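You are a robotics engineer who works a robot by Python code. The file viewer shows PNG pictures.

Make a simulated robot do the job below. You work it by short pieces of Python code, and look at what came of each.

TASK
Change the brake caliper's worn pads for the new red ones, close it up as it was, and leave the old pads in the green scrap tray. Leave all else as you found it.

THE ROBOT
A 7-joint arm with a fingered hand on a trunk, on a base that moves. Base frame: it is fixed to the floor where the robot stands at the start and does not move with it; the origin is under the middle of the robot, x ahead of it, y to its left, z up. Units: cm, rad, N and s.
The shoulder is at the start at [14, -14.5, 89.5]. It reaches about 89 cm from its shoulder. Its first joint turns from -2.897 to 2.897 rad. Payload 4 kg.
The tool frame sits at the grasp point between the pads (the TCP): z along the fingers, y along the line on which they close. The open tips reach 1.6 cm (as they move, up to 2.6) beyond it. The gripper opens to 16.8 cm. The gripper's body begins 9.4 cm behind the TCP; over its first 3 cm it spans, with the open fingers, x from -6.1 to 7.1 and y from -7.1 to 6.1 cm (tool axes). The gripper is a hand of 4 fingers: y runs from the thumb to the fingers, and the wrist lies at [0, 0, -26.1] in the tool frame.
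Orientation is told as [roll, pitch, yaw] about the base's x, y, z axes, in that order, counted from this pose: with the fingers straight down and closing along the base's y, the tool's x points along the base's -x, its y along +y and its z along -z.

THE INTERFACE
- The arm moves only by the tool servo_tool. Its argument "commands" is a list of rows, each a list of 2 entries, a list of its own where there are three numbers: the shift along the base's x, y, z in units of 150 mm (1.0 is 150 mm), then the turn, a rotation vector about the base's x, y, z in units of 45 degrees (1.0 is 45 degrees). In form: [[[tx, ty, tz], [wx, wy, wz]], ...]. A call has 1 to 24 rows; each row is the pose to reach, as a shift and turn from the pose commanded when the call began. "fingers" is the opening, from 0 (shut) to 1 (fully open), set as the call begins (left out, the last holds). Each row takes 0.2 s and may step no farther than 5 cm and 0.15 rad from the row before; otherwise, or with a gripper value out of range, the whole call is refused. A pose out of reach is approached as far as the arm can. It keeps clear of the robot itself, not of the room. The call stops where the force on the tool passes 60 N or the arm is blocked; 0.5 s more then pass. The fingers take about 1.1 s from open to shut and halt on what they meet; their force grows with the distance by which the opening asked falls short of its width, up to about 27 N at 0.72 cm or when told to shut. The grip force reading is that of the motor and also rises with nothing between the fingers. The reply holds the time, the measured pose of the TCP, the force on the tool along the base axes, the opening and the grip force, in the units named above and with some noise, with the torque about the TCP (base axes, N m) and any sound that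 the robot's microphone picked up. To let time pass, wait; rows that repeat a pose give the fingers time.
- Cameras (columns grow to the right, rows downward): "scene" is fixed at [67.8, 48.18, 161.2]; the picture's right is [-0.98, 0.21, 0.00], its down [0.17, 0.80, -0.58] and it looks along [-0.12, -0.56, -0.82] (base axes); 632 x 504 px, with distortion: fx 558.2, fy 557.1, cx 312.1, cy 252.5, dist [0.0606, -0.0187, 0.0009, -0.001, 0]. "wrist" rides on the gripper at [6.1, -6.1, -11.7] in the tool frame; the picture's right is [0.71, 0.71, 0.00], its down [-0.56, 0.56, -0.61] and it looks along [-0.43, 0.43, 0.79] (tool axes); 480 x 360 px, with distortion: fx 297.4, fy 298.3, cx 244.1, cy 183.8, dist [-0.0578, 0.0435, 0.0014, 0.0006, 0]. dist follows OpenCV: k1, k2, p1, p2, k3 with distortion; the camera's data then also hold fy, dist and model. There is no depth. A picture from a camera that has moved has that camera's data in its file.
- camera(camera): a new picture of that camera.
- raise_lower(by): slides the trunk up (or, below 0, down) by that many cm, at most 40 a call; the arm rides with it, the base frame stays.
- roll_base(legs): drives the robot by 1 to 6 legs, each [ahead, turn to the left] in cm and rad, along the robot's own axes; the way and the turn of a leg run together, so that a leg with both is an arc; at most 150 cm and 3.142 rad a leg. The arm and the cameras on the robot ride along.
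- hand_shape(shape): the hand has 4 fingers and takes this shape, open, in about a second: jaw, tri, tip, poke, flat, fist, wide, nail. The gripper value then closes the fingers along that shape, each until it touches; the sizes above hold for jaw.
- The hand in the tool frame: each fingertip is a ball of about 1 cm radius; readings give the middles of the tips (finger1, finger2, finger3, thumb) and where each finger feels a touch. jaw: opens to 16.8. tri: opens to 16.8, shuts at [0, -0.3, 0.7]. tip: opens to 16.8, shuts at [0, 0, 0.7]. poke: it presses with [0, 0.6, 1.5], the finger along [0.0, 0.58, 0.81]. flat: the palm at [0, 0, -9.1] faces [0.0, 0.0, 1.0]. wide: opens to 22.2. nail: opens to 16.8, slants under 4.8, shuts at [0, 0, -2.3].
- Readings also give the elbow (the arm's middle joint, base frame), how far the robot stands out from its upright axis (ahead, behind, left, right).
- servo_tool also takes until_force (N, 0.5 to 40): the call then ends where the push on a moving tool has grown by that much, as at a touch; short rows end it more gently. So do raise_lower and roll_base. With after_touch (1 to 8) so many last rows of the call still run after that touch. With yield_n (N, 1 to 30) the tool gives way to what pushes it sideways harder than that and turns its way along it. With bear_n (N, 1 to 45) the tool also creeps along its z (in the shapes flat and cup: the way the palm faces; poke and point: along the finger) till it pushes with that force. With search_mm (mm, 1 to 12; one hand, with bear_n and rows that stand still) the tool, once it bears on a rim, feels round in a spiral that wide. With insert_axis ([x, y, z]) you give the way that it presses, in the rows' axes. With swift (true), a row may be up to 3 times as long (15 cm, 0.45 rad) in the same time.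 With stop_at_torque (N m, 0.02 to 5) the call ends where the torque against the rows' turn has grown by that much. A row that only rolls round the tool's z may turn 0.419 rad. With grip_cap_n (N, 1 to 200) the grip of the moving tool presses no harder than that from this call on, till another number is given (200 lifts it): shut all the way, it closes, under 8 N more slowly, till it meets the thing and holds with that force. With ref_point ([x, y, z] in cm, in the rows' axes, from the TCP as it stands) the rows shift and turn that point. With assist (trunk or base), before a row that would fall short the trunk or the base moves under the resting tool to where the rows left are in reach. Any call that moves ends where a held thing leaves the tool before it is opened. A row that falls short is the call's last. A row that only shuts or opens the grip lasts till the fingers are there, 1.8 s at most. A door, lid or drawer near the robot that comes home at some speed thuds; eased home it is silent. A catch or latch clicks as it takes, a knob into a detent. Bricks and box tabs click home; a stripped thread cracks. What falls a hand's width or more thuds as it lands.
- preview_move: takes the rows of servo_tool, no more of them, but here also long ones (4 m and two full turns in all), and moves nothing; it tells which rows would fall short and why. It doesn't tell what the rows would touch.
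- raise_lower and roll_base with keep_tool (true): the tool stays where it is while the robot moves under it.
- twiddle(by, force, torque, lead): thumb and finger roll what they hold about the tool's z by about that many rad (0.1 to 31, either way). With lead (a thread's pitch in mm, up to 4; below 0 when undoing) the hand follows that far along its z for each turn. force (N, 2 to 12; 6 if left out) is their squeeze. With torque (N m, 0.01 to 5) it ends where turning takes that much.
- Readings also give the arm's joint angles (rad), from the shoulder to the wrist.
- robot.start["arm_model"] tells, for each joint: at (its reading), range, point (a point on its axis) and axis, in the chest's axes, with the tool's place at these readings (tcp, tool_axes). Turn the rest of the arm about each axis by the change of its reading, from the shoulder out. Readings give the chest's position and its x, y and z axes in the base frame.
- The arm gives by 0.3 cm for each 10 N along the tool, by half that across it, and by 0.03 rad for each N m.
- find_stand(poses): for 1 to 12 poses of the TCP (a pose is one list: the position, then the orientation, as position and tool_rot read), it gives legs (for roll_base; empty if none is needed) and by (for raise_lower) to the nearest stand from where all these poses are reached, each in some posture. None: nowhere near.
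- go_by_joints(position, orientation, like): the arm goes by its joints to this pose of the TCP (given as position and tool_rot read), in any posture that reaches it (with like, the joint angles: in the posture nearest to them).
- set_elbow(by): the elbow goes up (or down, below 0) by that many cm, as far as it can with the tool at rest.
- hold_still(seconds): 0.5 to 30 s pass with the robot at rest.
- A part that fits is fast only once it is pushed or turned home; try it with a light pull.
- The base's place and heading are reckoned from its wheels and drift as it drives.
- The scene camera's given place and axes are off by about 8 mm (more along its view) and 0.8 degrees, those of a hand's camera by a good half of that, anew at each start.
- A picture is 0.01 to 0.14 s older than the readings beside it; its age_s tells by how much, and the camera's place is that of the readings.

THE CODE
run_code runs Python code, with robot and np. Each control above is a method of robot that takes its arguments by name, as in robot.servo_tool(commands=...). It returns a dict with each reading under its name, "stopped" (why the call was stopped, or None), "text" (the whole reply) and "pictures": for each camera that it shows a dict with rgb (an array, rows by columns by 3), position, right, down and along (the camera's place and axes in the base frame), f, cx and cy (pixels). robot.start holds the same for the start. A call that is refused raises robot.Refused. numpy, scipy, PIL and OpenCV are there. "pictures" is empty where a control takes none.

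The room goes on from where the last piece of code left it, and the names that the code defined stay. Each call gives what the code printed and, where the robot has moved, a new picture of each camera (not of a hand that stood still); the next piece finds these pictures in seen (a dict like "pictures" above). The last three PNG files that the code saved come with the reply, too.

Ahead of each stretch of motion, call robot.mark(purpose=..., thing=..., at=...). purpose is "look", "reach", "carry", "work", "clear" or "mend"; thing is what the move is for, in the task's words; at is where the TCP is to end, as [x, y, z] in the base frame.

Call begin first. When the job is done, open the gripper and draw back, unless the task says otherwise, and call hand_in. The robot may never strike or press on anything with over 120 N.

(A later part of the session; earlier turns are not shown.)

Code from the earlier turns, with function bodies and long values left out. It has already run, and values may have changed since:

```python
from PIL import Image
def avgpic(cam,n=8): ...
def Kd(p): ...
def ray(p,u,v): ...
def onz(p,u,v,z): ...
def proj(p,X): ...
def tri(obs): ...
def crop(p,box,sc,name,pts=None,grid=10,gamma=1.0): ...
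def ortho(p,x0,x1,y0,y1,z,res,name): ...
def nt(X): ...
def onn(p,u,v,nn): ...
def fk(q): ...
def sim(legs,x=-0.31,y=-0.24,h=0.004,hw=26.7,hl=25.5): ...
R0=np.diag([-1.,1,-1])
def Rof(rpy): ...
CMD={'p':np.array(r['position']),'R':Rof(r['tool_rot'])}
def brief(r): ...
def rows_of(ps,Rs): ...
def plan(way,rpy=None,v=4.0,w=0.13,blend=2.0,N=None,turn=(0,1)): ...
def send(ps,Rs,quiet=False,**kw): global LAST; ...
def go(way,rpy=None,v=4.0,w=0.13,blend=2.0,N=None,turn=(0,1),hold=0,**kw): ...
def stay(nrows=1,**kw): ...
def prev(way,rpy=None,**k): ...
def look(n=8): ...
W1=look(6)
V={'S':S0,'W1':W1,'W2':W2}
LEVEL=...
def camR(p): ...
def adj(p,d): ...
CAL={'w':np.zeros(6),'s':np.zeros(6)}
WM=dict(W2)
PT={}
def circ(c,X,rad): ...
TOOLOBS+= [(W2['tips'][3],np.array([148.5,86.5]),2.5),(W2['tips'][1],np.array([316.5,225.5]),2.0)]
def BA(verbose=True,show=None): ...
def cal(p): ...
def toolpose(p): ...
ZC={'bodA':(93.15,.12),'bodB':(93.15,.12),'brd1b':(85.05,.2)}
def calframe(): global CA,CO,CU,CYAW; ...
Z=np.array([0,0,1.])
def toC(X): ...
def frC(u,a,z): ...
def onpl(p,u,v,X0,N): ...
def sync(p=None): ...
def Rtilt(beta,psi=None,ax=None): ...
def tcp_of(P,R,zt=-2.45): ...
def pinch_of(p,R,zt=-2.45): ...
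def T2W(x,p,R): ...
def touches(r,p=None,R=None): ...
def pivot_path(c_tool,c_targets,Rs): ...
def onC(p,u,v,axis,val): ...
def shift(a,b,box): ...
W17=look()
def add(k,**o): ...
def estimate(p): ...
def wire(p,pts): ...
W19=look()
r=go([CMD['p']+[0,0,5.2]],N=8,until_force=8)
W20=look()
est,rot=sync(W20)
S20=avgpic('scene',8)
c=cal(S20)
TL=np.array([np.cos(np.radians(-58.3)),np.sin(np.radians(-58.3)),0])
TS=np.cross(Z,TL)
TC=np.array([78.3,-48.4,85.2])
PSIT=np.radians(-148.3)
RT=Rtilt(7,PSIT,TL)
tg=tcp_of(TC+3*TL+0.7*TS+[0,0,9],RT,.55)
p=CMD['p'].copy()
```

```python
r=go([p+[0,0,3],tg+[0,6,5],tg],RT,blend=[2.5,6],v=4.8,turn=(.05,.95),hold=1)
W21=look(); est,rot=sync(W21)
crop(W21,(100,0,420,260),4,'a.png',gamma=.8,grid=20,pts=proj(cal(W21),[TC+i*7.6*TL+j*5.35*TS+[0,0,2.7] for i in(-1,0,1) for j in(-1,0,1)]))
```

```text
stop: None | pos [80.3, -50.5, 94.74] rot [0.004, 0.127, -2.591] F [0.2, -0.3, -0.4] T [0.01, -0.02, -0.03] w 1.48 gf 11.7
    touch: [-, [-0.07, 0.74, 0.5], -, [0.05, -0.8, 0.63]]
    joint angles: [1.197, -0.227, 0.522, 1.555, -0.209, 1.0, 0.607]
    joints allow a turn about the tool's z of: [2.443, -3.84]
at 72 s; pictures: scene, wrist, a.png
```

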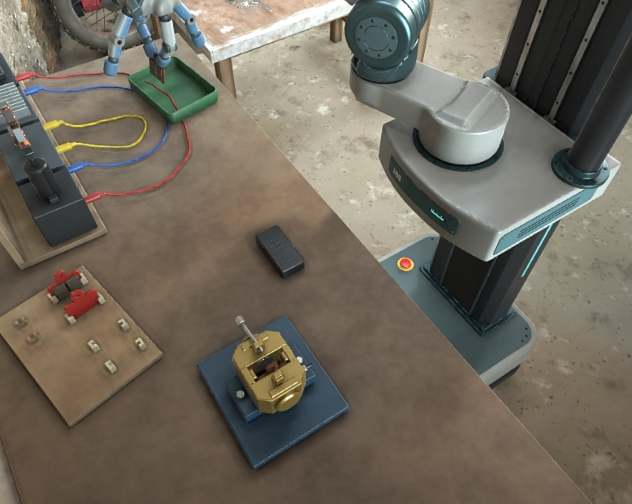

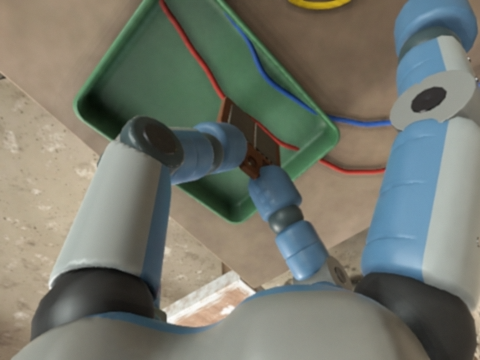

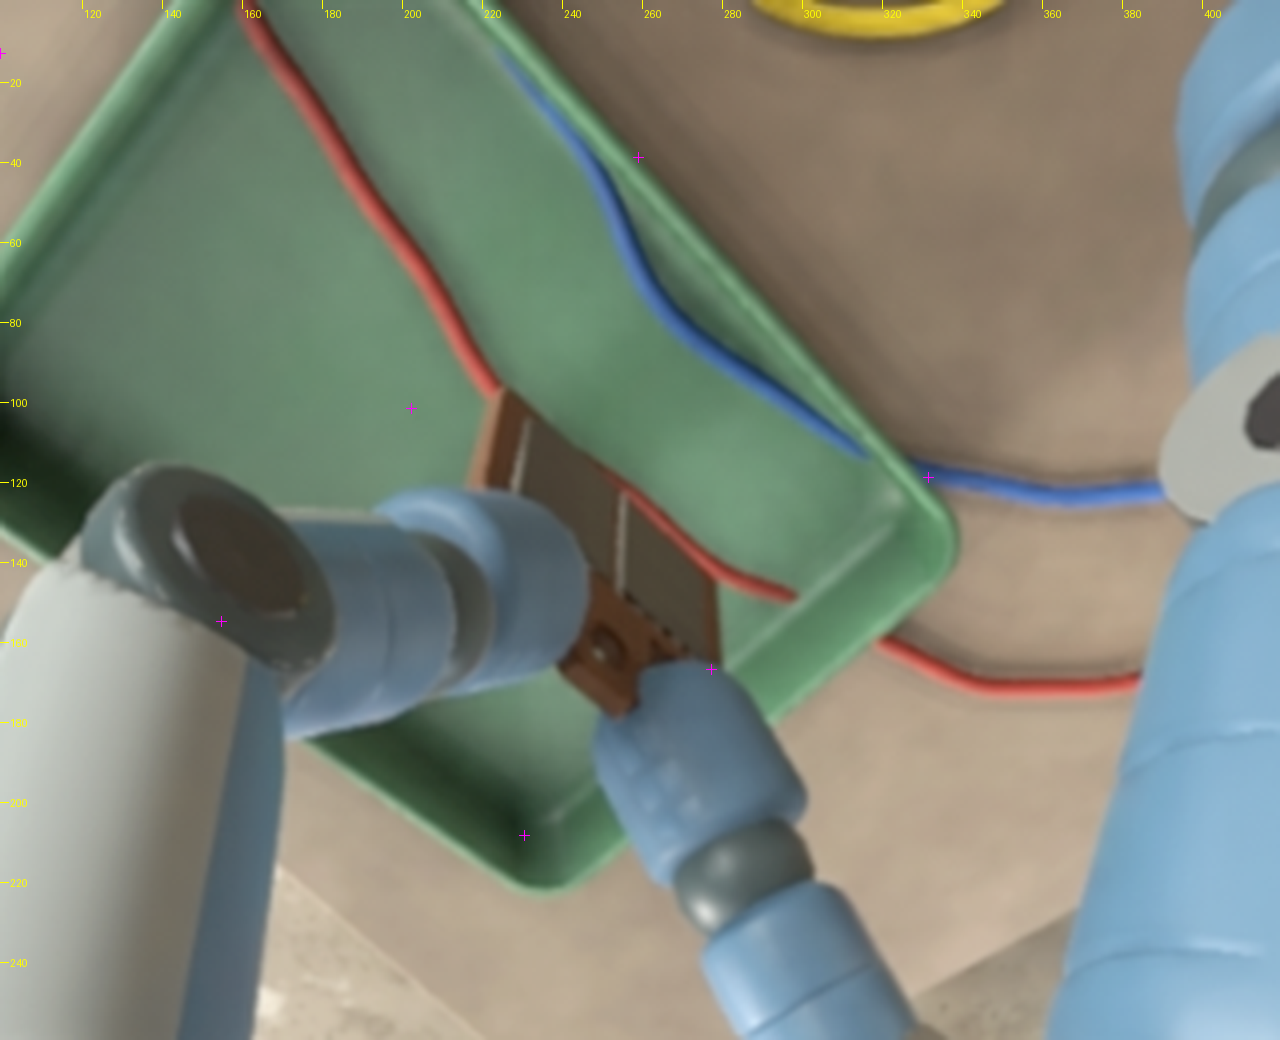

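```python
Q=[tri([(cal(S20),*a),(cal(W21),*b)]) for a,b in [((128.3,77.5),(338,134)),((173,55.7),(236,221.5)),((215.8,90),(75,106))]]
print(Q); TC2=(Q[0][0]+Q[2][0])/2; print(TC2,(TC2-TC)@TL,(TC2-TC)@TS)
TC=np.array([TC2[0],TC2[1],85.2])
tg=tcp_of(TC+3.2*TL+0.6*TS+[0,0,5.6],RT,.55)
r=go([tg],N=4,quiet=True)
r=go([CMD['p']+[0,0,-1.6]],N=5,until_force=2.5)
```

```text
[(array([ 87.468, -54.123,  86.45 ]), [0.21790663754485307, 0.21790663754485337]), (array([ 77.705, -60.67 ,  85.984]), [0.19737336982819279, 0.1973733698282016]), (array([ 69.774, -46.516,  86.745]), [0.185639638948431, 0.1856396389484287])]
[ 78.621 -50.32   86.597] 1.8018192298943727 -0.7357567219361563
stop: stopped in row 5: the force on the tool changed by as much as was asked; the commanded pose now lies on the row's line, as far along as the tool got | pos [80.83, -52.65, 90.59] rot [0.003, 0.125, -2.592] F [-1.1, -0.1, 1.9] T [0.02, -0.01, 0.01] w 1.52 gf 12.3
    touch: [-, [-0.04, 0.78, 0.5], -, [0.02, -0.82, 0.58]]
    joint angles: [1.203, -0.201, 0.648, 1.508, -0.19, 0.925, 0.552]
    joints allow a turn about the tool's z of: [2.618, -3.665]
    stopped in row 5: the force on the tool changed by as much as was asked; the commanded pose now lies on the row's line, as far along as the tool got
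at 75 s; pictures: scene, wrist
```

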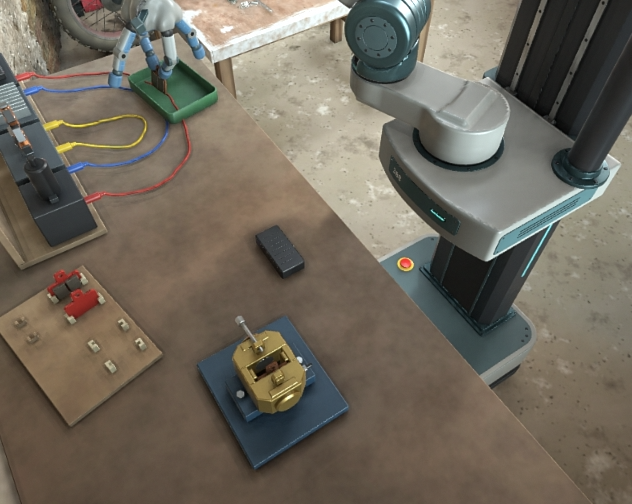

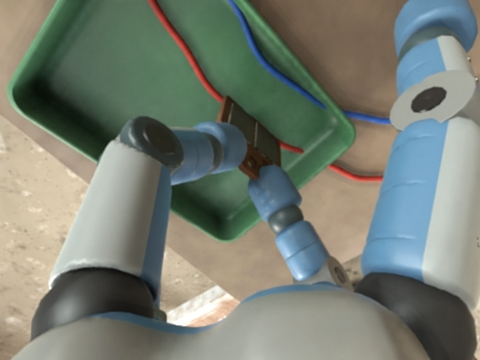

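```python
def layover():
    p=CMD['p'].copy(); A=np.radians([11,19,28,37,45])
    ps=[p-4.7*(np.sin(a)-np.sin(A[0]))*TS+4.7*(np.cos(a)-np.cos(A[0]))*Z for a in A[1:]]
    return send(ps,[CMD['R']]*4,until_force=6)
r=layover()
robot.mark(purpose="clear",thing="worn pad (right)",at=[float(x) for x in CMD['p']+[0,0,8]])
r=stay(1,fingers=0.16)
```

```text
stop: None | pos [78.59, -53.96, 89.17] rot [0.003, 0.125, -2.59] F [0.2, 0.2, 0.4] T [0.03, 0.02, -0.04] w 1.51 gf 12.4
    touch: [-, [-0.02, 0.79, 0.54], -, [0.0, -0.76, 0.49]]
    joint angles: [1.234, -0.194, 0.641, 1.573, -0.182, 0.873, 0.501]
    joints allow a turn about the tool's z of: [2.618, -3.665]
stop: None | pos [78.59, -53.97, 89.17] rot [0.003, 0.125, -2.592] F [0.0, 0.7, -0.6] T [0.03, 0.0, -0.08] w 2.7 gf 0.1
    mean force: [0.07, -0.06, 0.13]
    joint angles: [1.234, -0.194, 0.641, 1.571, -0.18, 0.874, 0.501]
    joints allow a turn about the tool's z of: [2.618, -3.665]
at 78 s; pictures: scene, wrist
```

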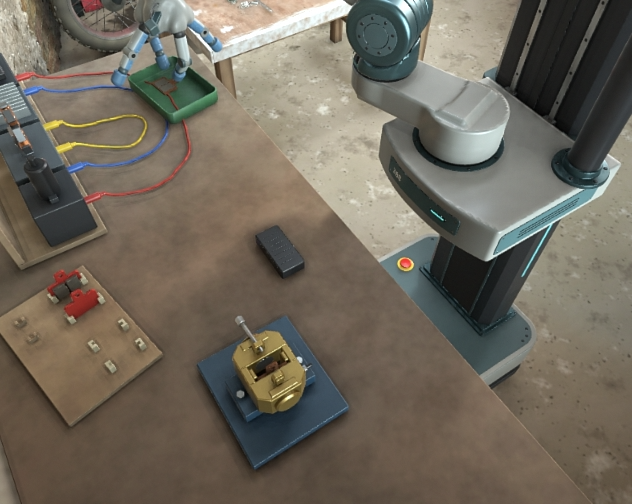

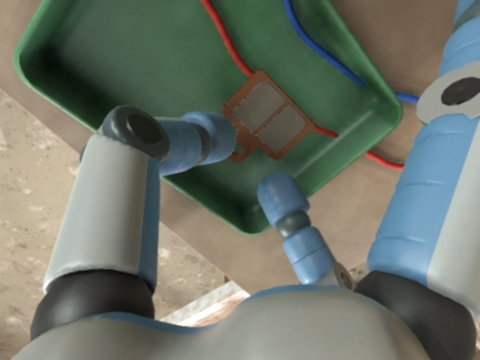

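```python
Sb=avgpic('scene',10); c=cal(Sb)
def vert(c,bot,zb,top):
    B=onz(c,*bot,zb); o,r=ray(c,*top); zs=np.arange(zb,125,.05); P=np.array([[B[0],B[1],z] for z in zs]); d=np.linalg.norm(proj(c,P)-top,axis=1); return P[d.argmin()],d.min()
print('box back',vert(c,(51.5,246),86.2,(34,218)),'box front',vert(c,(96.5,226.5),86.2,(82,198.5)))
zt=vert(c,(51.5,246),86.2,(34,218))[0][2]
print('coil',vert(c,(49,191),zt,(36,164)))
print('backboard foot',onz(c,24,261.5,86.2),onz(c,18,264.5,86.2),PT['hole2'],PT['hole1'])
crop(W17,(120,230,300,335),7,'a.png',gamma=.7)
crop(Sb,(0,40,130,280),4,'b.png',gamma=.8)
```

```text
box back (array([ 99.838, -12.415,  93.3  ]), np.float64(0.6503761024493073)) box front (array([ 92.883, -15.179,  93.3  ]), np.float64(0.06686599275370586))
coil (array([ 97.976, -17.759,  99.05 ]), np.float64(2.3685565550388294))
backboard foot [103.815 -10.074  86.2  ] [104.666  -9.653  86.2  ] [96.537 -3.136 90.256] [93.995  0.826 90.267]
at 78 s; pictures: a.png, b.png
```

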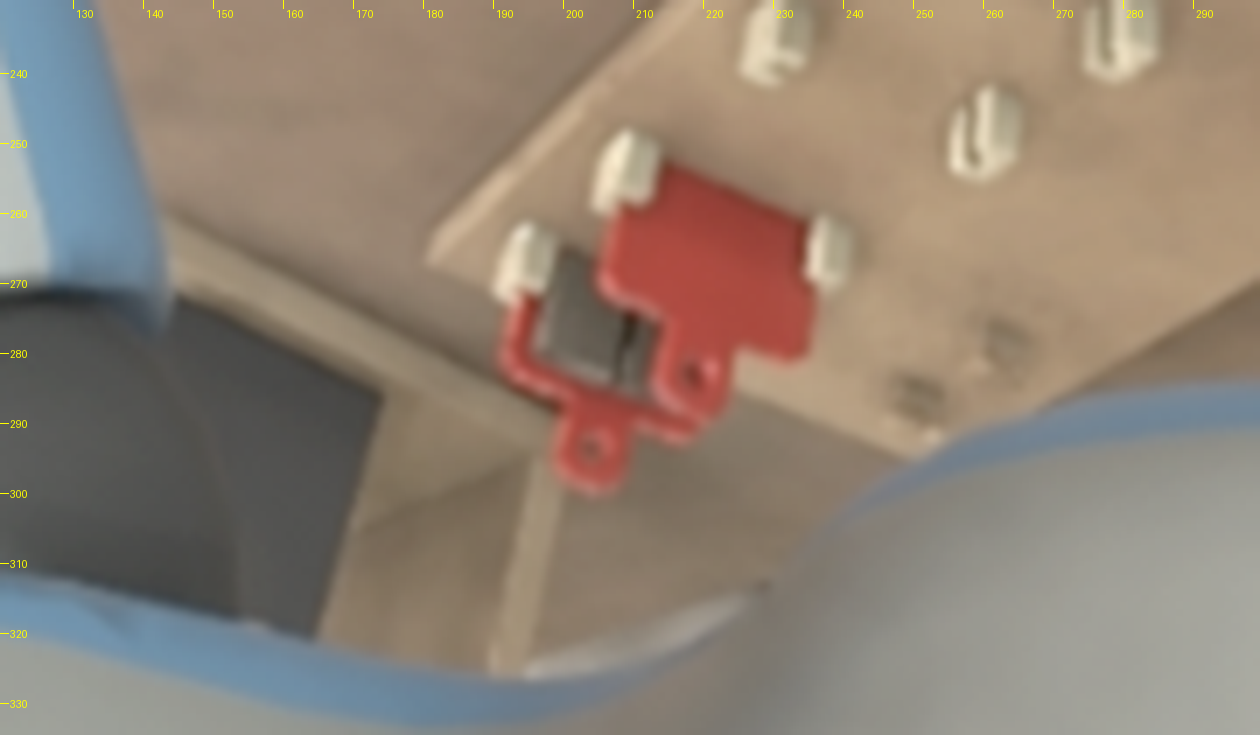

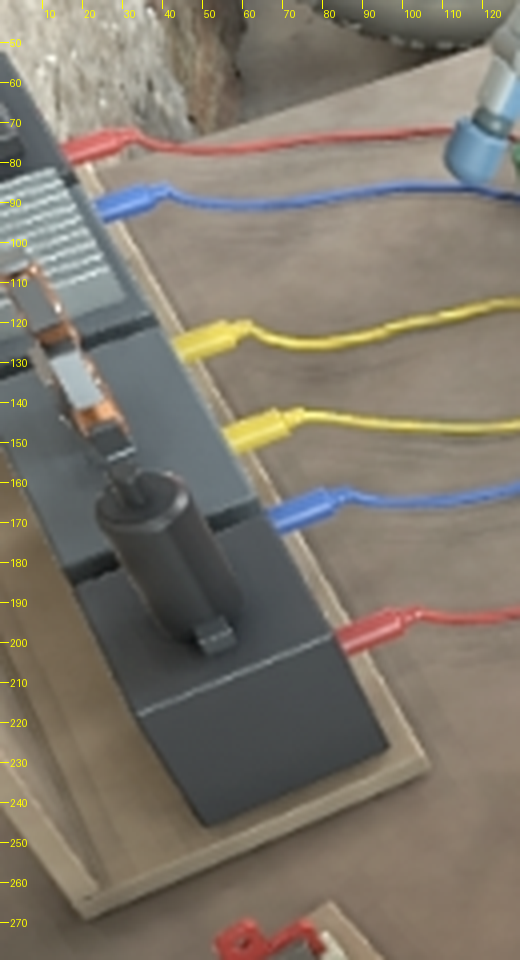

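```python
RYAW=np.radians(33.1); RU=np.array([np.cos(RYAW),np.sin(RYAW),0]); RA=np.cross(Z,RU)
RR=Rtilt(-8,RYAW-np.pi/2,RU)
n2=np.array([.932,.362,0]);t2=np.array([-.362,.932,0])
BOXES={'box':((80.9,88.6),(-110,-47.7),(85,93.3)),'back':((93.1,94.1),(-110,-47),(85,125)),'top':((82.8,87),(-110,-49.5),(93,102)),'wall':((103,120),(-200,100),(0,200))}
def handpts(p,R,held=False):
    sp=(9.8,.5) if held else (12.4,-1.3)
    pts=[([0,2.2,.7],1.1),([0,-2.2,.7],1.1),([0,6,-3.5],1.5),([0,-6,-3.5],1.5),([0,0,-12],7),([6.1,-6.1,-12.5],3),([0,0,-24],6)]
    for s in(1,-1): pts+=[([s*sp[0],0,sp[1]],1.1),([s*(sp[0]*.6+2),0,sp[1]*.6-4],1.4)]
    return [(T2W(x,p,R),r_) for x,r_ in pts]
def clear(ps,Rs,held=False):
    out={}
    for i,(p,R) in enumerate(zip(ps,Rs)):
        for X,r_ in handpts(p,R,held):
            q=np.array([X@n2,X@t2,X[2]])
            for k,b in BOXES.items():
                d=np.linalg.norm([max(lo-x,0,x-hi) for x,(lo,hi) in zip(q,b)])-r_
                if k not in out or d<out[k][0]: out[k]=(round(float(d),2),i)
    return out
h2=PT['hole2'].copy()
tg=tcp_of(h2+2.5*RA+[0,0,5.5],RR,.68)
p=CMD['p'].copy()
way=[p+[0,0,8],[76,-18,99],[85,1,99],tg]
ps,Rs=plan(way,RR,blend=[5,12,7],v=4.8,turn=(.08,.75)); print(len(ps),clear(ps,Rs))
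print(robot.preview_move(commands=rows_of(ps,Rs))['text'])
```

```text
22 {'box': (5.44, 21), 'back': (1.21, 21), 'top': (2.92, 19), 'wall': (7.43, 21)}
every row is in reach
fingertips at the last pose, as now bent (base frame): [[88.4, 9.0, 95.5], [96.9, 0.1, 95.6], [101.5, -10.8, 99.0], [93.2, -2.3, 95.7]]
at 78 s; pictures: scene, wrist
```

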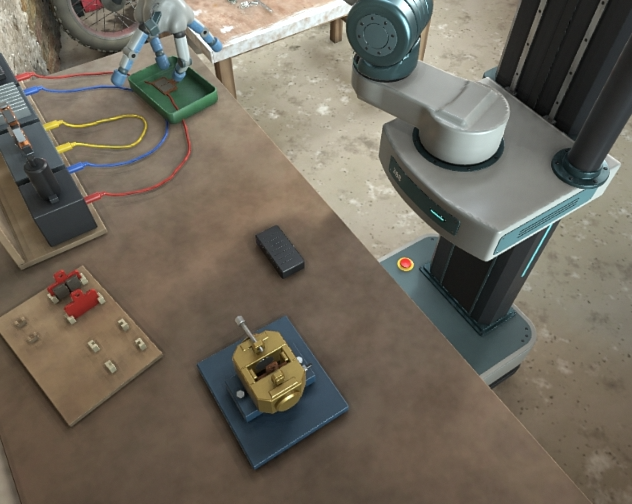

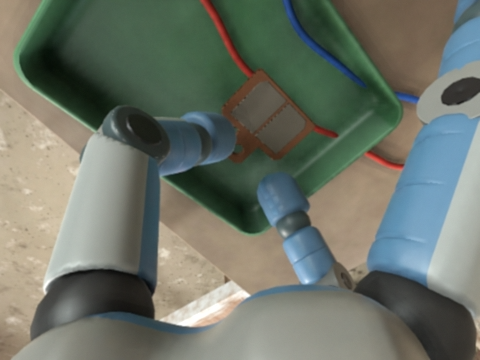

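```python
robot.mark(purpose="reach",thing="new red pad (far one in the rack)",at=[float(x) for x in tcp_of(h2+[0,0,.35],RR,.68)])
tg=tcp_of(h2+3.0*RA+[0,0,5.5],RR,.68)
way=[p+[0,0,8],[75.5,-18,99],[84,2.5,99],tg]
ps,Rs=plan(way,RR,blend=[5,12,7],v=4.8,turn=(.08,.75)); print(len(ps),clear(ps,Rs))
r=send(ps+[ps[-1]],Rs+[Rs[-1]])
W22=look(); S22=avgpic('scene',6); est,rot=sync(W22); print(est,rot)
crop(W22,(150,30,350,200),6,'a.png',gamma=.8,pts=proj(cal(W22),[PT['hole1'],PT['hole2']]))
crop(S22,(0,130,160,370),4,'b.png',gamma=.8)
```

```text
22 {'box': (5.47, 21), 'back': (1.33, 21), 'top': (3.42, 20), 'wall': (7.53, 21)}
stop: None | pos [94.84, -0.35, 96.16] rot [-0.001, -0.136, -0.988] F [-0.5, -0.1, 0.5] T [-0.03, 0.02, -0.01] w 2.78 gf 0.1
    joint angles: [0.278, -0.342, 0.85, 0.953, 0.501, 1.286, -0.628]
    joints allow a turn about the tool's z of: [4.189, -2.269]
[94.8   -0.419 96.216] [-0.001 -0.136 -0.987]
at 83 s; pictures: scene, wrist, a.png, b.png
```

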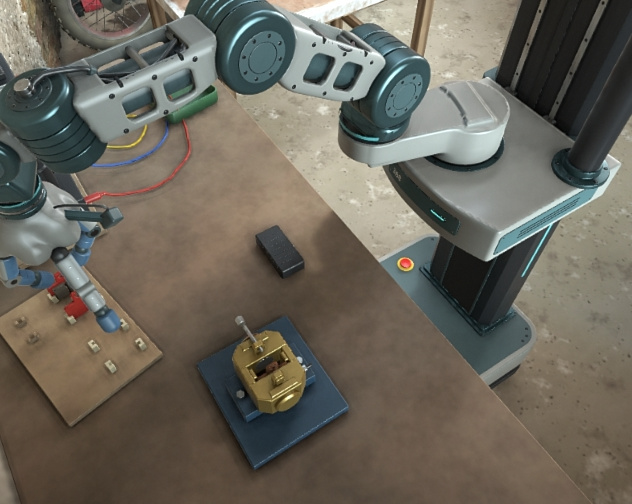

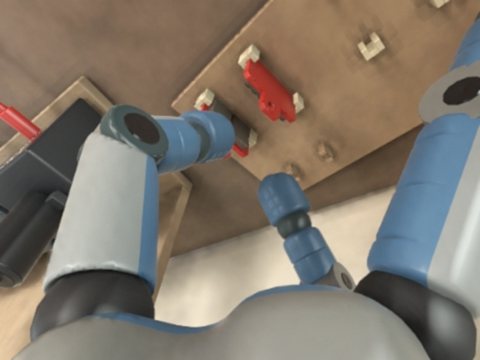

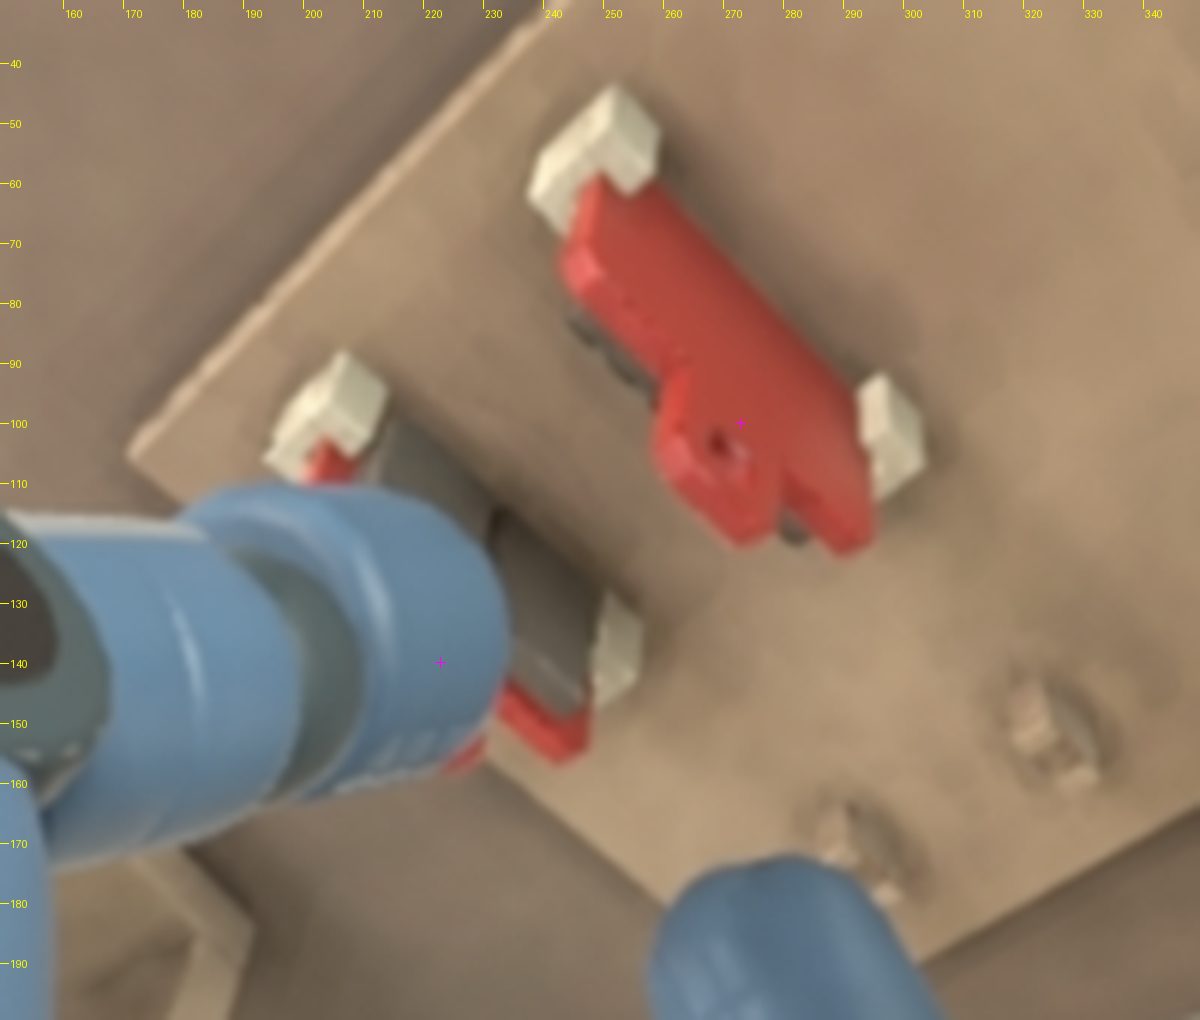

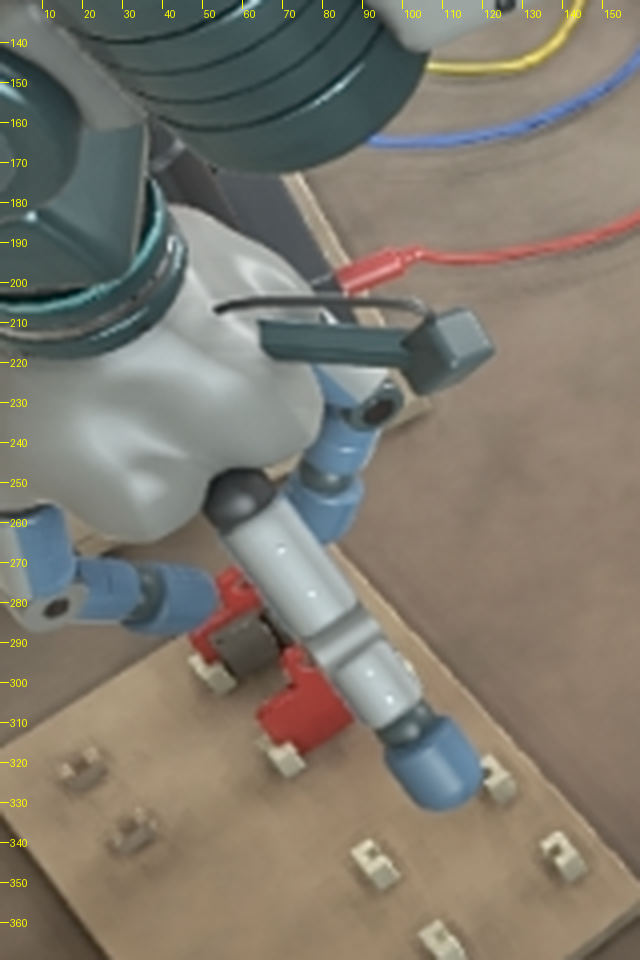

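```python
V['W22']=W22
add('brd2',W17=(180.5,267),W22=(170.5,105.5)); add('hole1',W17=(219,283),W22=(270.3,104.8)); add('hole2',W17=(204,293.7))
add('rigC',S=(21.5,269.5),W22=(192,183.5)); ZC['rigC']=(84.9,.2)
add('cr1',S=(15.7,322),W22=(297.3,178.3),W17=(253,291.7))
add('post1',W22=(251.7,43.5),W17=(210,248),W5=(210.5,264.5),W2=(203.5,261),S=(105,300.3))
LEVEL[4]+=['post1']
BA(show=['hole1','hole2','brd2','brd1','rigC','cr1','post1']); calframe(); print(W22['e'])
c=cal(W22)
print('backboard foot',onz(c,183,185.5,86.2)@n2,onz(c,183,185.5,86.2)@t2)
crop(W22,(0,60,260,360),4,'a.png',gamma=.8,grid=20,pts=proj(c,[93.1*n2-47*t2+z*Z for z in(86.2,90,95,100,105)]+[88.6*n2-47.7*t2+93.3*Z,80.9*n2-47.7*t2+93.3*Z,80.9*n2-47.7*t2+86.2*Z]))
```

```text
S rms 0.43 [('plC', array([-1.5, -0.3]))]
W1 rms 0.31 []
W2 rms 0.37 [('bodC', array([-0.2,  1.5]))]
W3 rms 0.38 []
W5 rms 0.6 [('plA', array([1.5, 0.5])), ('winF+', array([-1.4, -0.6])), ('seamD', array([1.2, 1.7])), ('post1', array([-1.3,  0.2]))]
W6 rms 0.46 []
W9 rms 0.55 [('ledF-', array([ 0.6, -1.3]))]
W11 rms 0.46 [('bodA', array([-1.3,  0.3]))]
W12 rms 0.27 []
W13 rms 0.27 []
W15 rms 0.46 []
W17 rms 0.49 [('winF+', array([1.3, 0.9]))]
W22 rms 0.18 []
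w [-0.064  0.015 -0.739 -0.006 -0.002 -0.   ] sd [0.095 0.085 0.098 0.002 0.003 0.003]
s [-0.149  1.417 -0.41   0.006 -0.018 -0.016]
brd1 [83.36 10.12 85.65] [0.11 0.09 0.14]
brd2 [95.43 -8.22 85.65] [0.13 0.13 0.14]
hole1 [94.29  0.65 90.17] [0.12 0.09 0.13]
hole2 [96.88 -3.35 90.16] [0.15 0.13 0.14]
rigC [105.09  -9.69  84.92] [0.19 0.16 0.17]
cr1 [103.8    1.63  87.  ] [0.17 0.11 0.17]
post1 [91.72 -0.45 85.66] [0.11 0.1  0.13]
[68.465 18.3   93.15 ] 21.369798083141887
[ 0.002 -0.019 -0.011  0.001 -0.     0.001]
backboard foot 93.41686923520577 -47.086916630956836
at 83 s; pictures: a.png
```

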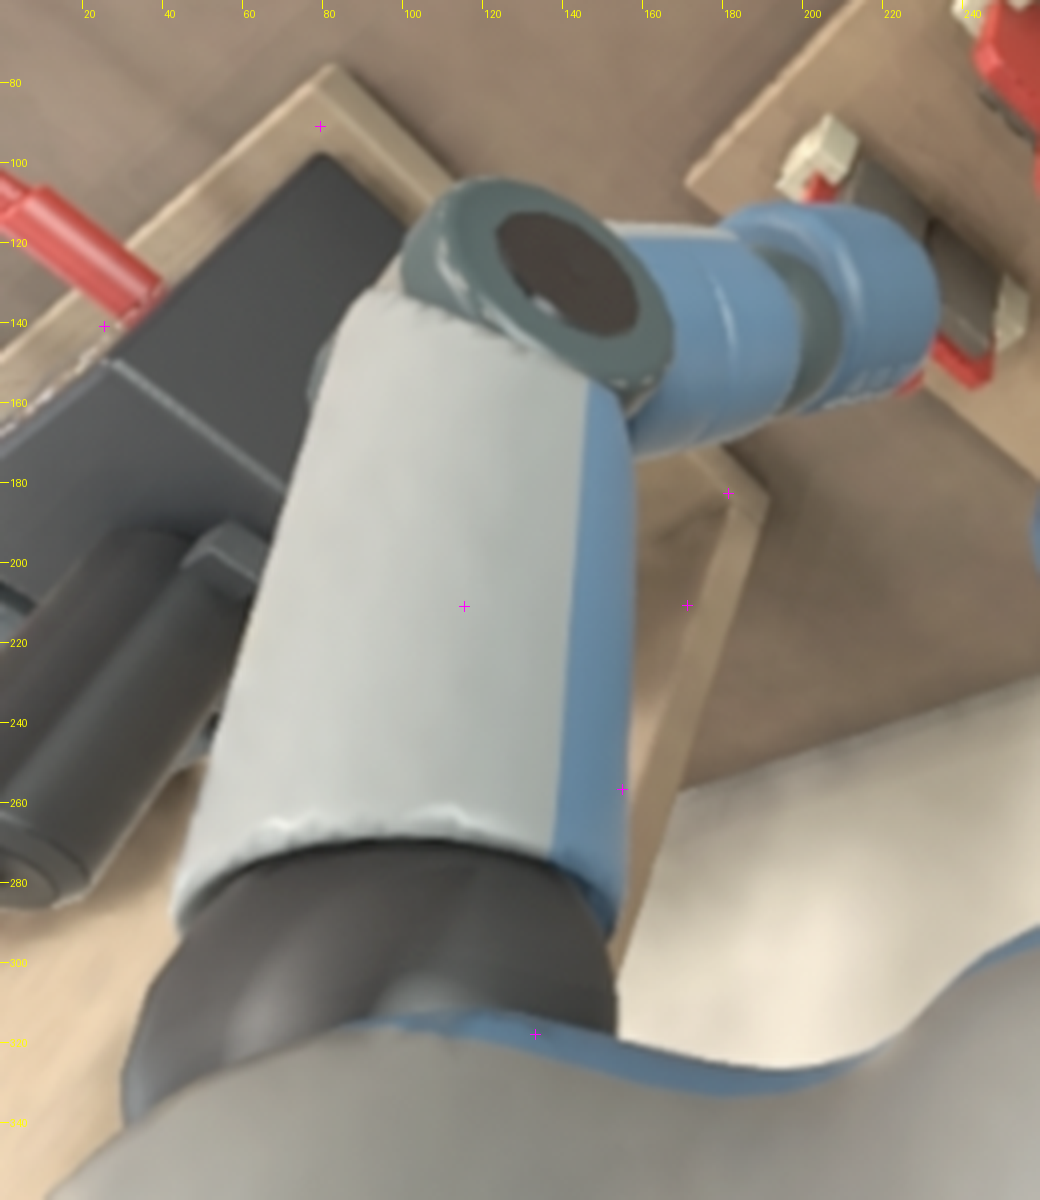

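```python
PSI=CYAW-np.pi/2
BOXES['back']=((93.4,94.4),(-110,-47),(85,125)); BOXES['box']=((81.2,88.9),(-110,-47.9),(85,93.4))
RR=Rtilt(-8,RYAW-np.pi/2-np.radians(1.2),RU)
est,rot=estimate(W22); print(est,CMD['p']); CMD['p']=(est+CMD['p'])/2
e2=PT['hole2']-0.17*RA
tg=tcp_of(e2+[0,0,2.4],RR,.68)
ps,Rs=plan([tg+[0,0,1.8],tg],RR,blend=1.2,N=6); print(clear(ps,Rs))
r=send(ps+[ps[-1]],Rs+[Rs[-1]])
W23=look(); est,rot=sync(W23); print(pinch_of(est,Rof(rot),.68)-e2)
crop(W23,(190,60,330,200),8,'a.png',gamma=.8,pts=proj(cal(W23),[PT['hole1'],PT['hole2']]))
```

```text
[94.729 -0.485 96.256] [94.847 -0.544 96.429]
{'box': (2.64, 5), 'back': (0.94, 3), 'top': (3.09, 2), 'wall': (6.61, 4)}
stop: None | pos [97.0, -3.48, 93.06] rot [-0.003, -0.137, -1.002] F [-0.1, -0.4, -0.9] T [-0.02, -0.01, 0.02] w 2.78 gf 0.1
    joint angles: [0.302, -0.297, 0.937, 0.908, 0.433, 1.243, -0.609]
    joints allow a turn about the tool's z of: [4.189, -2.269]
[ 0.073 -0.036  2.27 ]
at 84 s; pictures: scene, wrist, a.png
```

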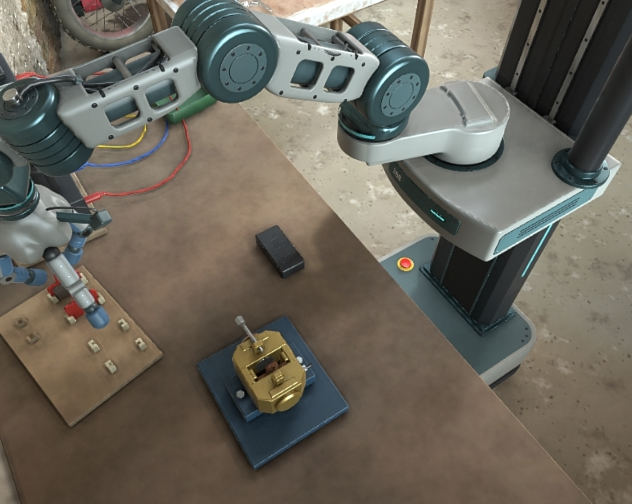

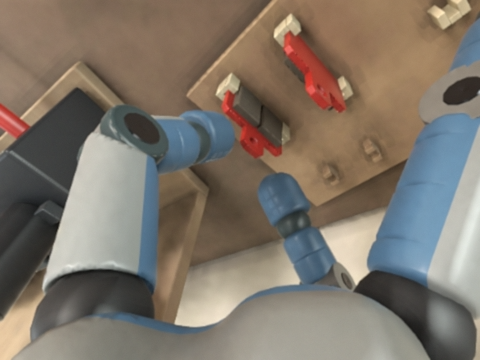

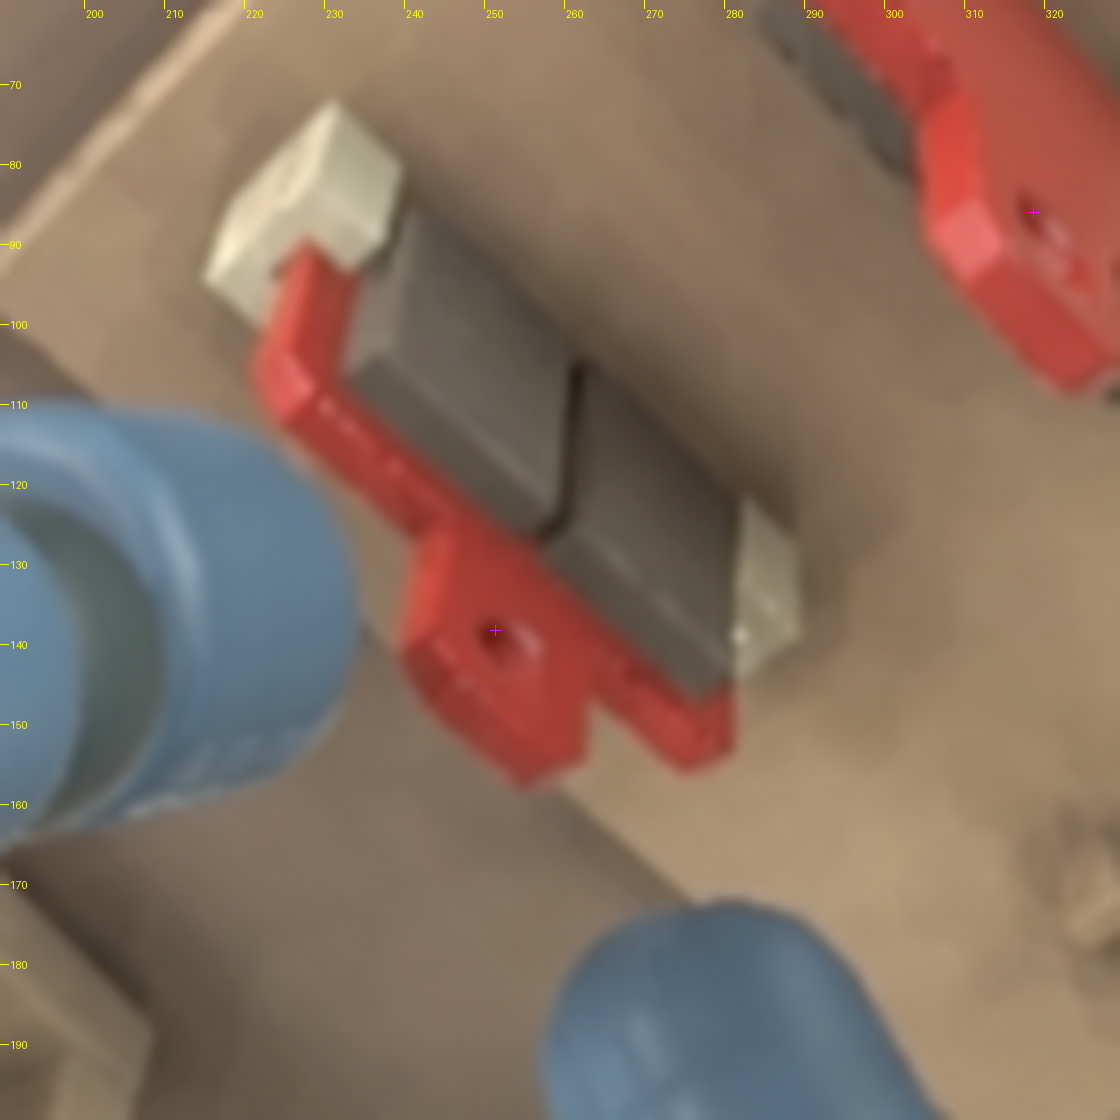

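```python
V['W23']=W23
add('hole2',W23=(253.2,140.2)); add('hole1',W23=(320.7,89.3)); add('brd2',W23=(186.5,95)); add('rigC',W23=(208.7,188.5)); add('post1',W23=(291.5,12.5))
BA(show=['hole1','hole2']); print(W23['e'])
def intool(u,v,axis,val):
    N=np.eye(3)[axis]; return onpl(adj(WM,CAL['w']),u,v,N*val,N)
print('old pad hole in tool',intool(252,162,1,0),intool(252,162,0,.22),'W20',intool(251.5,161.5,1,0))
est,rot=estimate(W23); e2=PT['hole2']-0.17*RA; d=pinch_of(est,Rof(rot),.68)-e2; print(d@RU,d@RA,d[2])
c=cal(W23)
def toR(X,O): d=np.array(X)-O; return np.array([d@RU,d@RA,d[2]])
print('front face pts',[toR(onpl(c,*q,PT['hole2'],RA),PT['hole2']).round(2) for q in[(228.5,108),(245.5,126),(244,140),(262.5,154),(263.3,146.5),(281.3,153),(258,127.5)]])
```

```text
S rms 0.44 [('plC', array([-1.5, -0.3]))]
W1 rms 0.31 []
W2 rms 0.37 [('bodC', array([-0.3,  1.5]))]
W3 rms 0.39 []
W5 rms 0.6 [('plA', array([1.4, 0.5])), ('winF+', array([-1.4, -0.6])), ('seamD', array([1.2, 1.8])), ('post1', array([-1.3,  0.2]))]
W6 rms 0.46 []
W9 rms 0.55 [('ledF-', array([ 0.6, -1.3]))]
W11 rms 0.47 [('bodA', array([-1.3,  0.3]))]
W12 rms 0.27 []
W13 rms 0.27 []
W15 rms 0.46 []
W17 rms 0.49 [('winF+', array([1.3, 1. ]))]
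W22 rms 0.27 []
W23 rms 0.23 []
w [-0.081 -0.024 -0.756 -0.007 -0.001 -0.002] sd [0.093 0.082 0.096 0.002 0.002 0.003]
s [ 0.079  1.472 -0.395  0.007 -0.021 -0.017]
hole1 [94.34  0.68 90.19] [0.1  0.08 0.12]
hole2 [96.91 -3.3  90.18] [0.12 0.09 0.13]
[-0.034 -0.042  0.008  0.001 -0.001 -0.001]
old pad hole in tool [0.449 0.    0.671] [0.22  0.251 1.172] W20 [0.415 0.    0.754]
-0.060108254398744856 -0.06966877382762239 2.2536375942762987
front face pts [array([-2.14, -0.  , -0.95]), array([-0.72,  0.  , -0.68]), array([-0.66, -0.  ,  0.66]), array([ 0.83, -0.  ,  0.5 ]), array([ 0.84,  0.  , -0.24]), array([ 2.46,  0.  , -1.18]), array([ 0.25, -0.  , -1.63])]
at 84 s; pictures: none, as the robot has not moved
```

```python
c=adj(WM,CAL['w']); tips=np.array(robot.start['fingertips'])
pts=np.concatenate([circ(c,x,1.1) for x in tips])
print(proj(c,tips))
ims=[]
for box in[(25,0,125,80),(370,0,470,80),(105,215,205,295),(295,215,395,295)]:
    crop(W1,box,6,'t.png',pts=pts,gamma=.8); ims.append(np.array(Image.open('t.png')))
Image.fromarray(np.vstack([np.hstack(ims[:2]),np.hstack(ims[2:])])).save('a.png')
import os; os.remove('t.png')
```

```text
[[411.842  31.916]
 [342.444 246.991]
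 [147.702 247.235]
 [ 83.279  32.822]]
at 84 s; pictures: a.png
```

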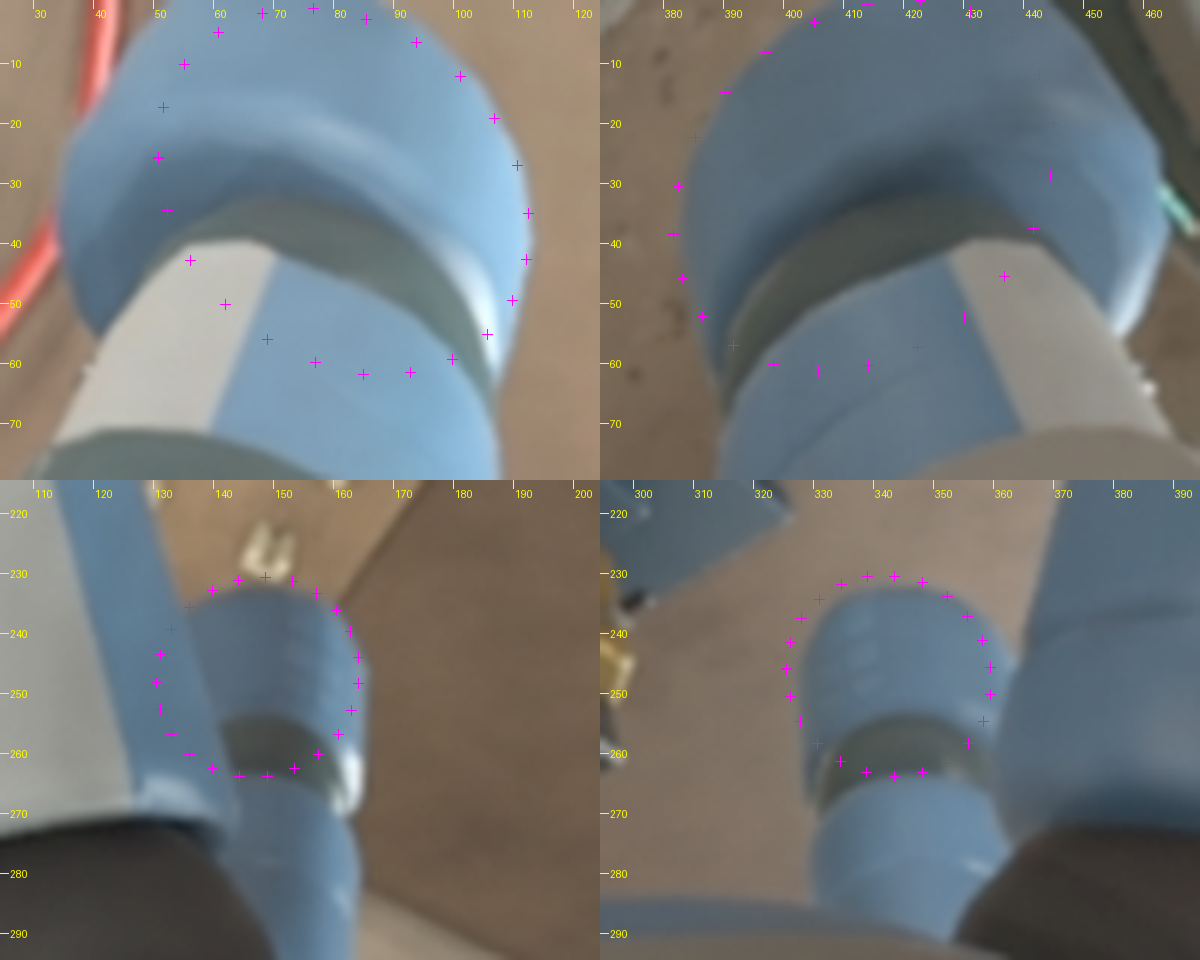

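```python
sym=np.array([[9.35,0,.7],[0,9.35,.7],[-9.35,0,.7],[0,-9.35,.7]]); pp=proj(adj(WM,CAL['w']),sym); print(pp)
sh=[248.6-(pp[0,0]+pp[3,0])/2,246.75-(pp[1,0]+pp[2,0])/2]; print(sh)
for i,j in((0,0),(3,0),(1,1),(2,1)): TOOLOBS.append((sym[i],pp[i]+[sh[j],0],np.array([.4,3.])))
BA(show=['hole1','hole2']); calframe(); PSI=CYAW-np.pi/2
print('old pad hole in tool',intool(252,162,1,0))
est,rot=estimate(W23); e2=PT['hole2']-0.17*RA; d=pinch_of(est,Rof(rot),.68)-e2; print(d@RU,d@RA,d[2])
```

```text
[[411.146  32.336]
 [343.434 247.555]
 [147.625 247.127]
 [ 82.731  32.073]]
[np.float64(1.661149875745707), np.float64(1.2204369561583235)]
S rms 0.44 [('plC', array([-1.5, -0.3]))]
W1 rms 0.31 []
W2 rms 0.37 [('bodC', array([-0.2,  1.5]))]
W3 rms 0.39 []
W5 rms 0.6 [('plA', array([1.4, 0.5])), ('winF+', array([-1.4, -0.6])), ('seamD', array([1.1, 1.7])), ('post1', array([-1.3,  0.2]))]
W6 rms 0.46 []
W9 rms 0.55 [('ledF-', array([ 0.6, -1.3]))]
W11 rms 0.47 [('bodA', array([-1.3,  0.3]))]
W12 rms 0.27 []
W13 rms 0.27 []
W15 rms 0.46 []
W17 rms 0.49 [('winF+', array([1.3, 0.9]))]
W22 rms 0.26 []
W23 rms 0.23 []
w [-0.164 -0.021 -0.756 -0.007 -0.    -0.001] sd [0.045 0.062 0.021 0.002 0.002 0.002]
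s [ 0.065  1.359 -0.396  0.006 -0.021 -0.017]
hole1 [94.33  0.61 90.17] [0.08 0.05 0.1 ]
hole2 [96.9  -3.37 90.16] [0.1  0.07 0.11]
[68.409 18.243 93.148] 21.46522484328372
old pad hole in tool [0.351 0.    0.775]
-0.01601825795513933 -0.011623304878833339 2.26683422759821
at 84 s; pictures: none, as the robot has not moved
```

```python
r=go([CMD['p']+[0,0,-1.93]+0.02*RA],N=4,until_force=4,fingers=0.14)
W24=look(); est,rot=sync(W24); d=pinch_of(est,Rof(rot),.68)-e2; print(d@RU,d@RA,d[2])
crop(W24,(190,80,330,220),8,'a.png',gamma=.8,pts=[(252,162),proj(cal(W24),PT['hole2'])[0]])
```

```text
stop: None | pos [96.86, -3.44, 91.21] rot [-0.003, -0.137, -1.002] F [-0.6, 0.3, -0.7] T [-0.03, -0.02, -0.04] w 2.27 gf 0.1
    joint angles: [0.36, -0.367, 0.962, 0.929, 0.386, 1.203, -0.548]
    joints allow a turn about the tool's z of: [4.363, -2.443]
-0.040903170041385224 0.0620104197461944 0.44992161217636806
at 86 s; pictures: scene, wrist, a.png
```

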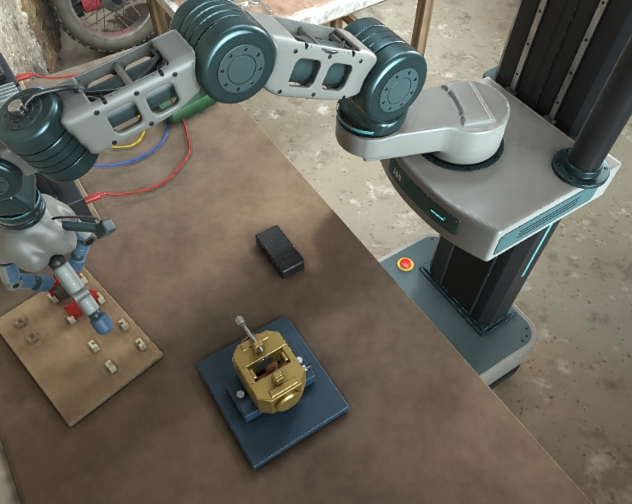

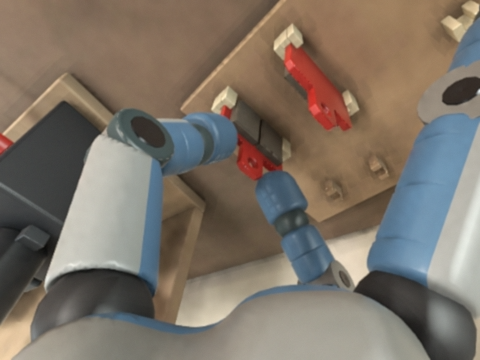

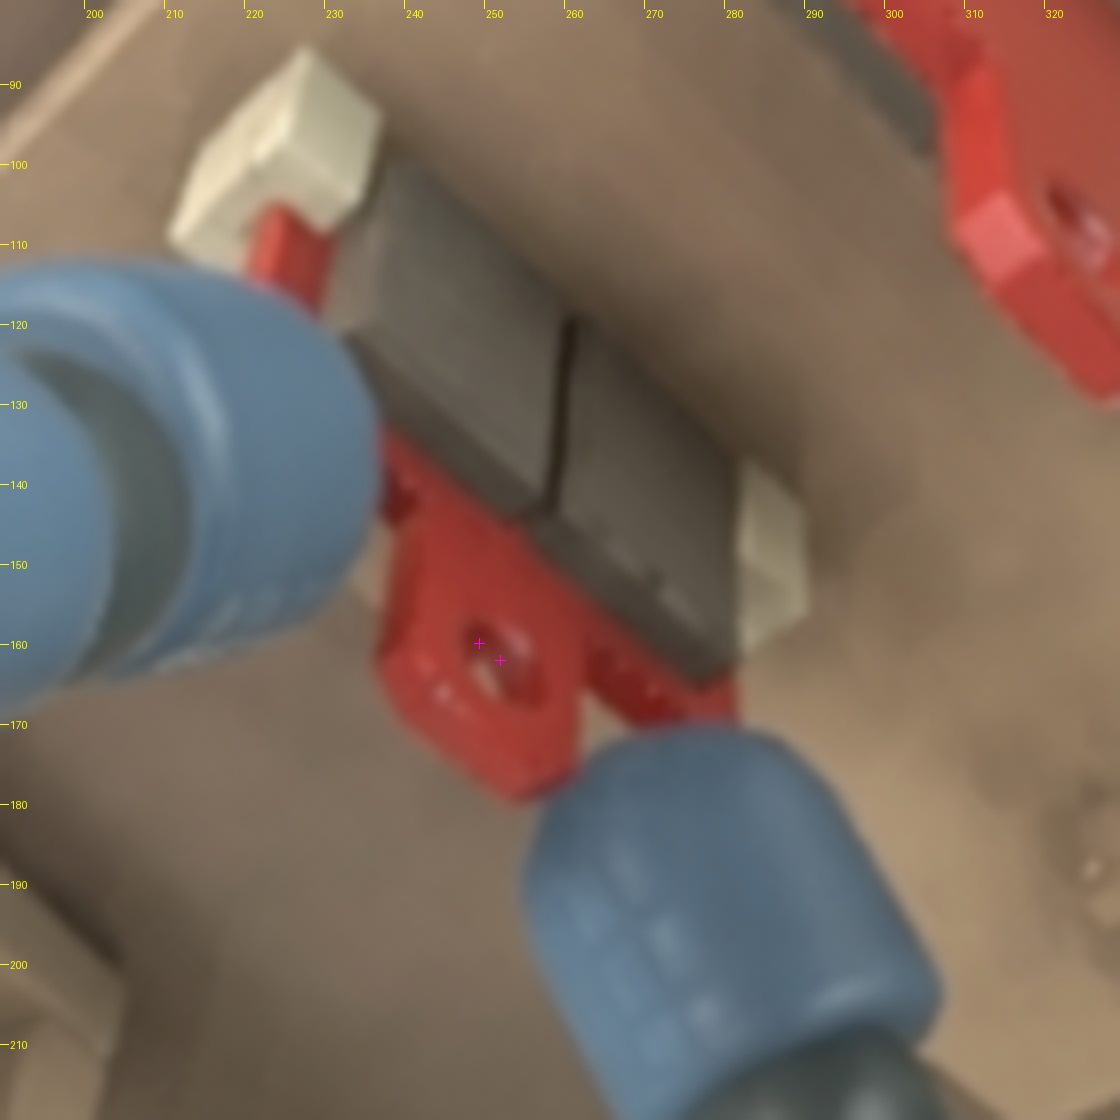

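```python
r=stay(3,fingers=0.0,grip_cap_n=16); print(r['fingertips'])
W25=look()
crop(W25,(190,80,330,220),8,'a.png',gamma=.8,pts=[(252,162)])
```

```text
stop: None | pos [96.88, -3.45, 91.18] rot [-0.002, -0.137, -1.002] F [0.7, 0.2, -0.1] T [0.0, -0.02, 0.0] w 1.43 gf 16.8
    mean force: [0.04, 0.16, 0.26]
    touch: [-, [0.0, 0.96, 0.62], -, [0.01, -0.69, 0.58]]
    joint angles: [0.361, -0.367, 0.962, 0.93, 0.382, 1.201, -0.545]
    joints allow a turn about the tool's z of: [4.363, -2.443]
[[10.61, 0.05, 0.22], [0.0, 1.46, 0.55], [-10.55, 0.04, 0.19], [-0.06, -1.42, 0.52]]
at 87 s; pictures: scene, wrist, a.png
```

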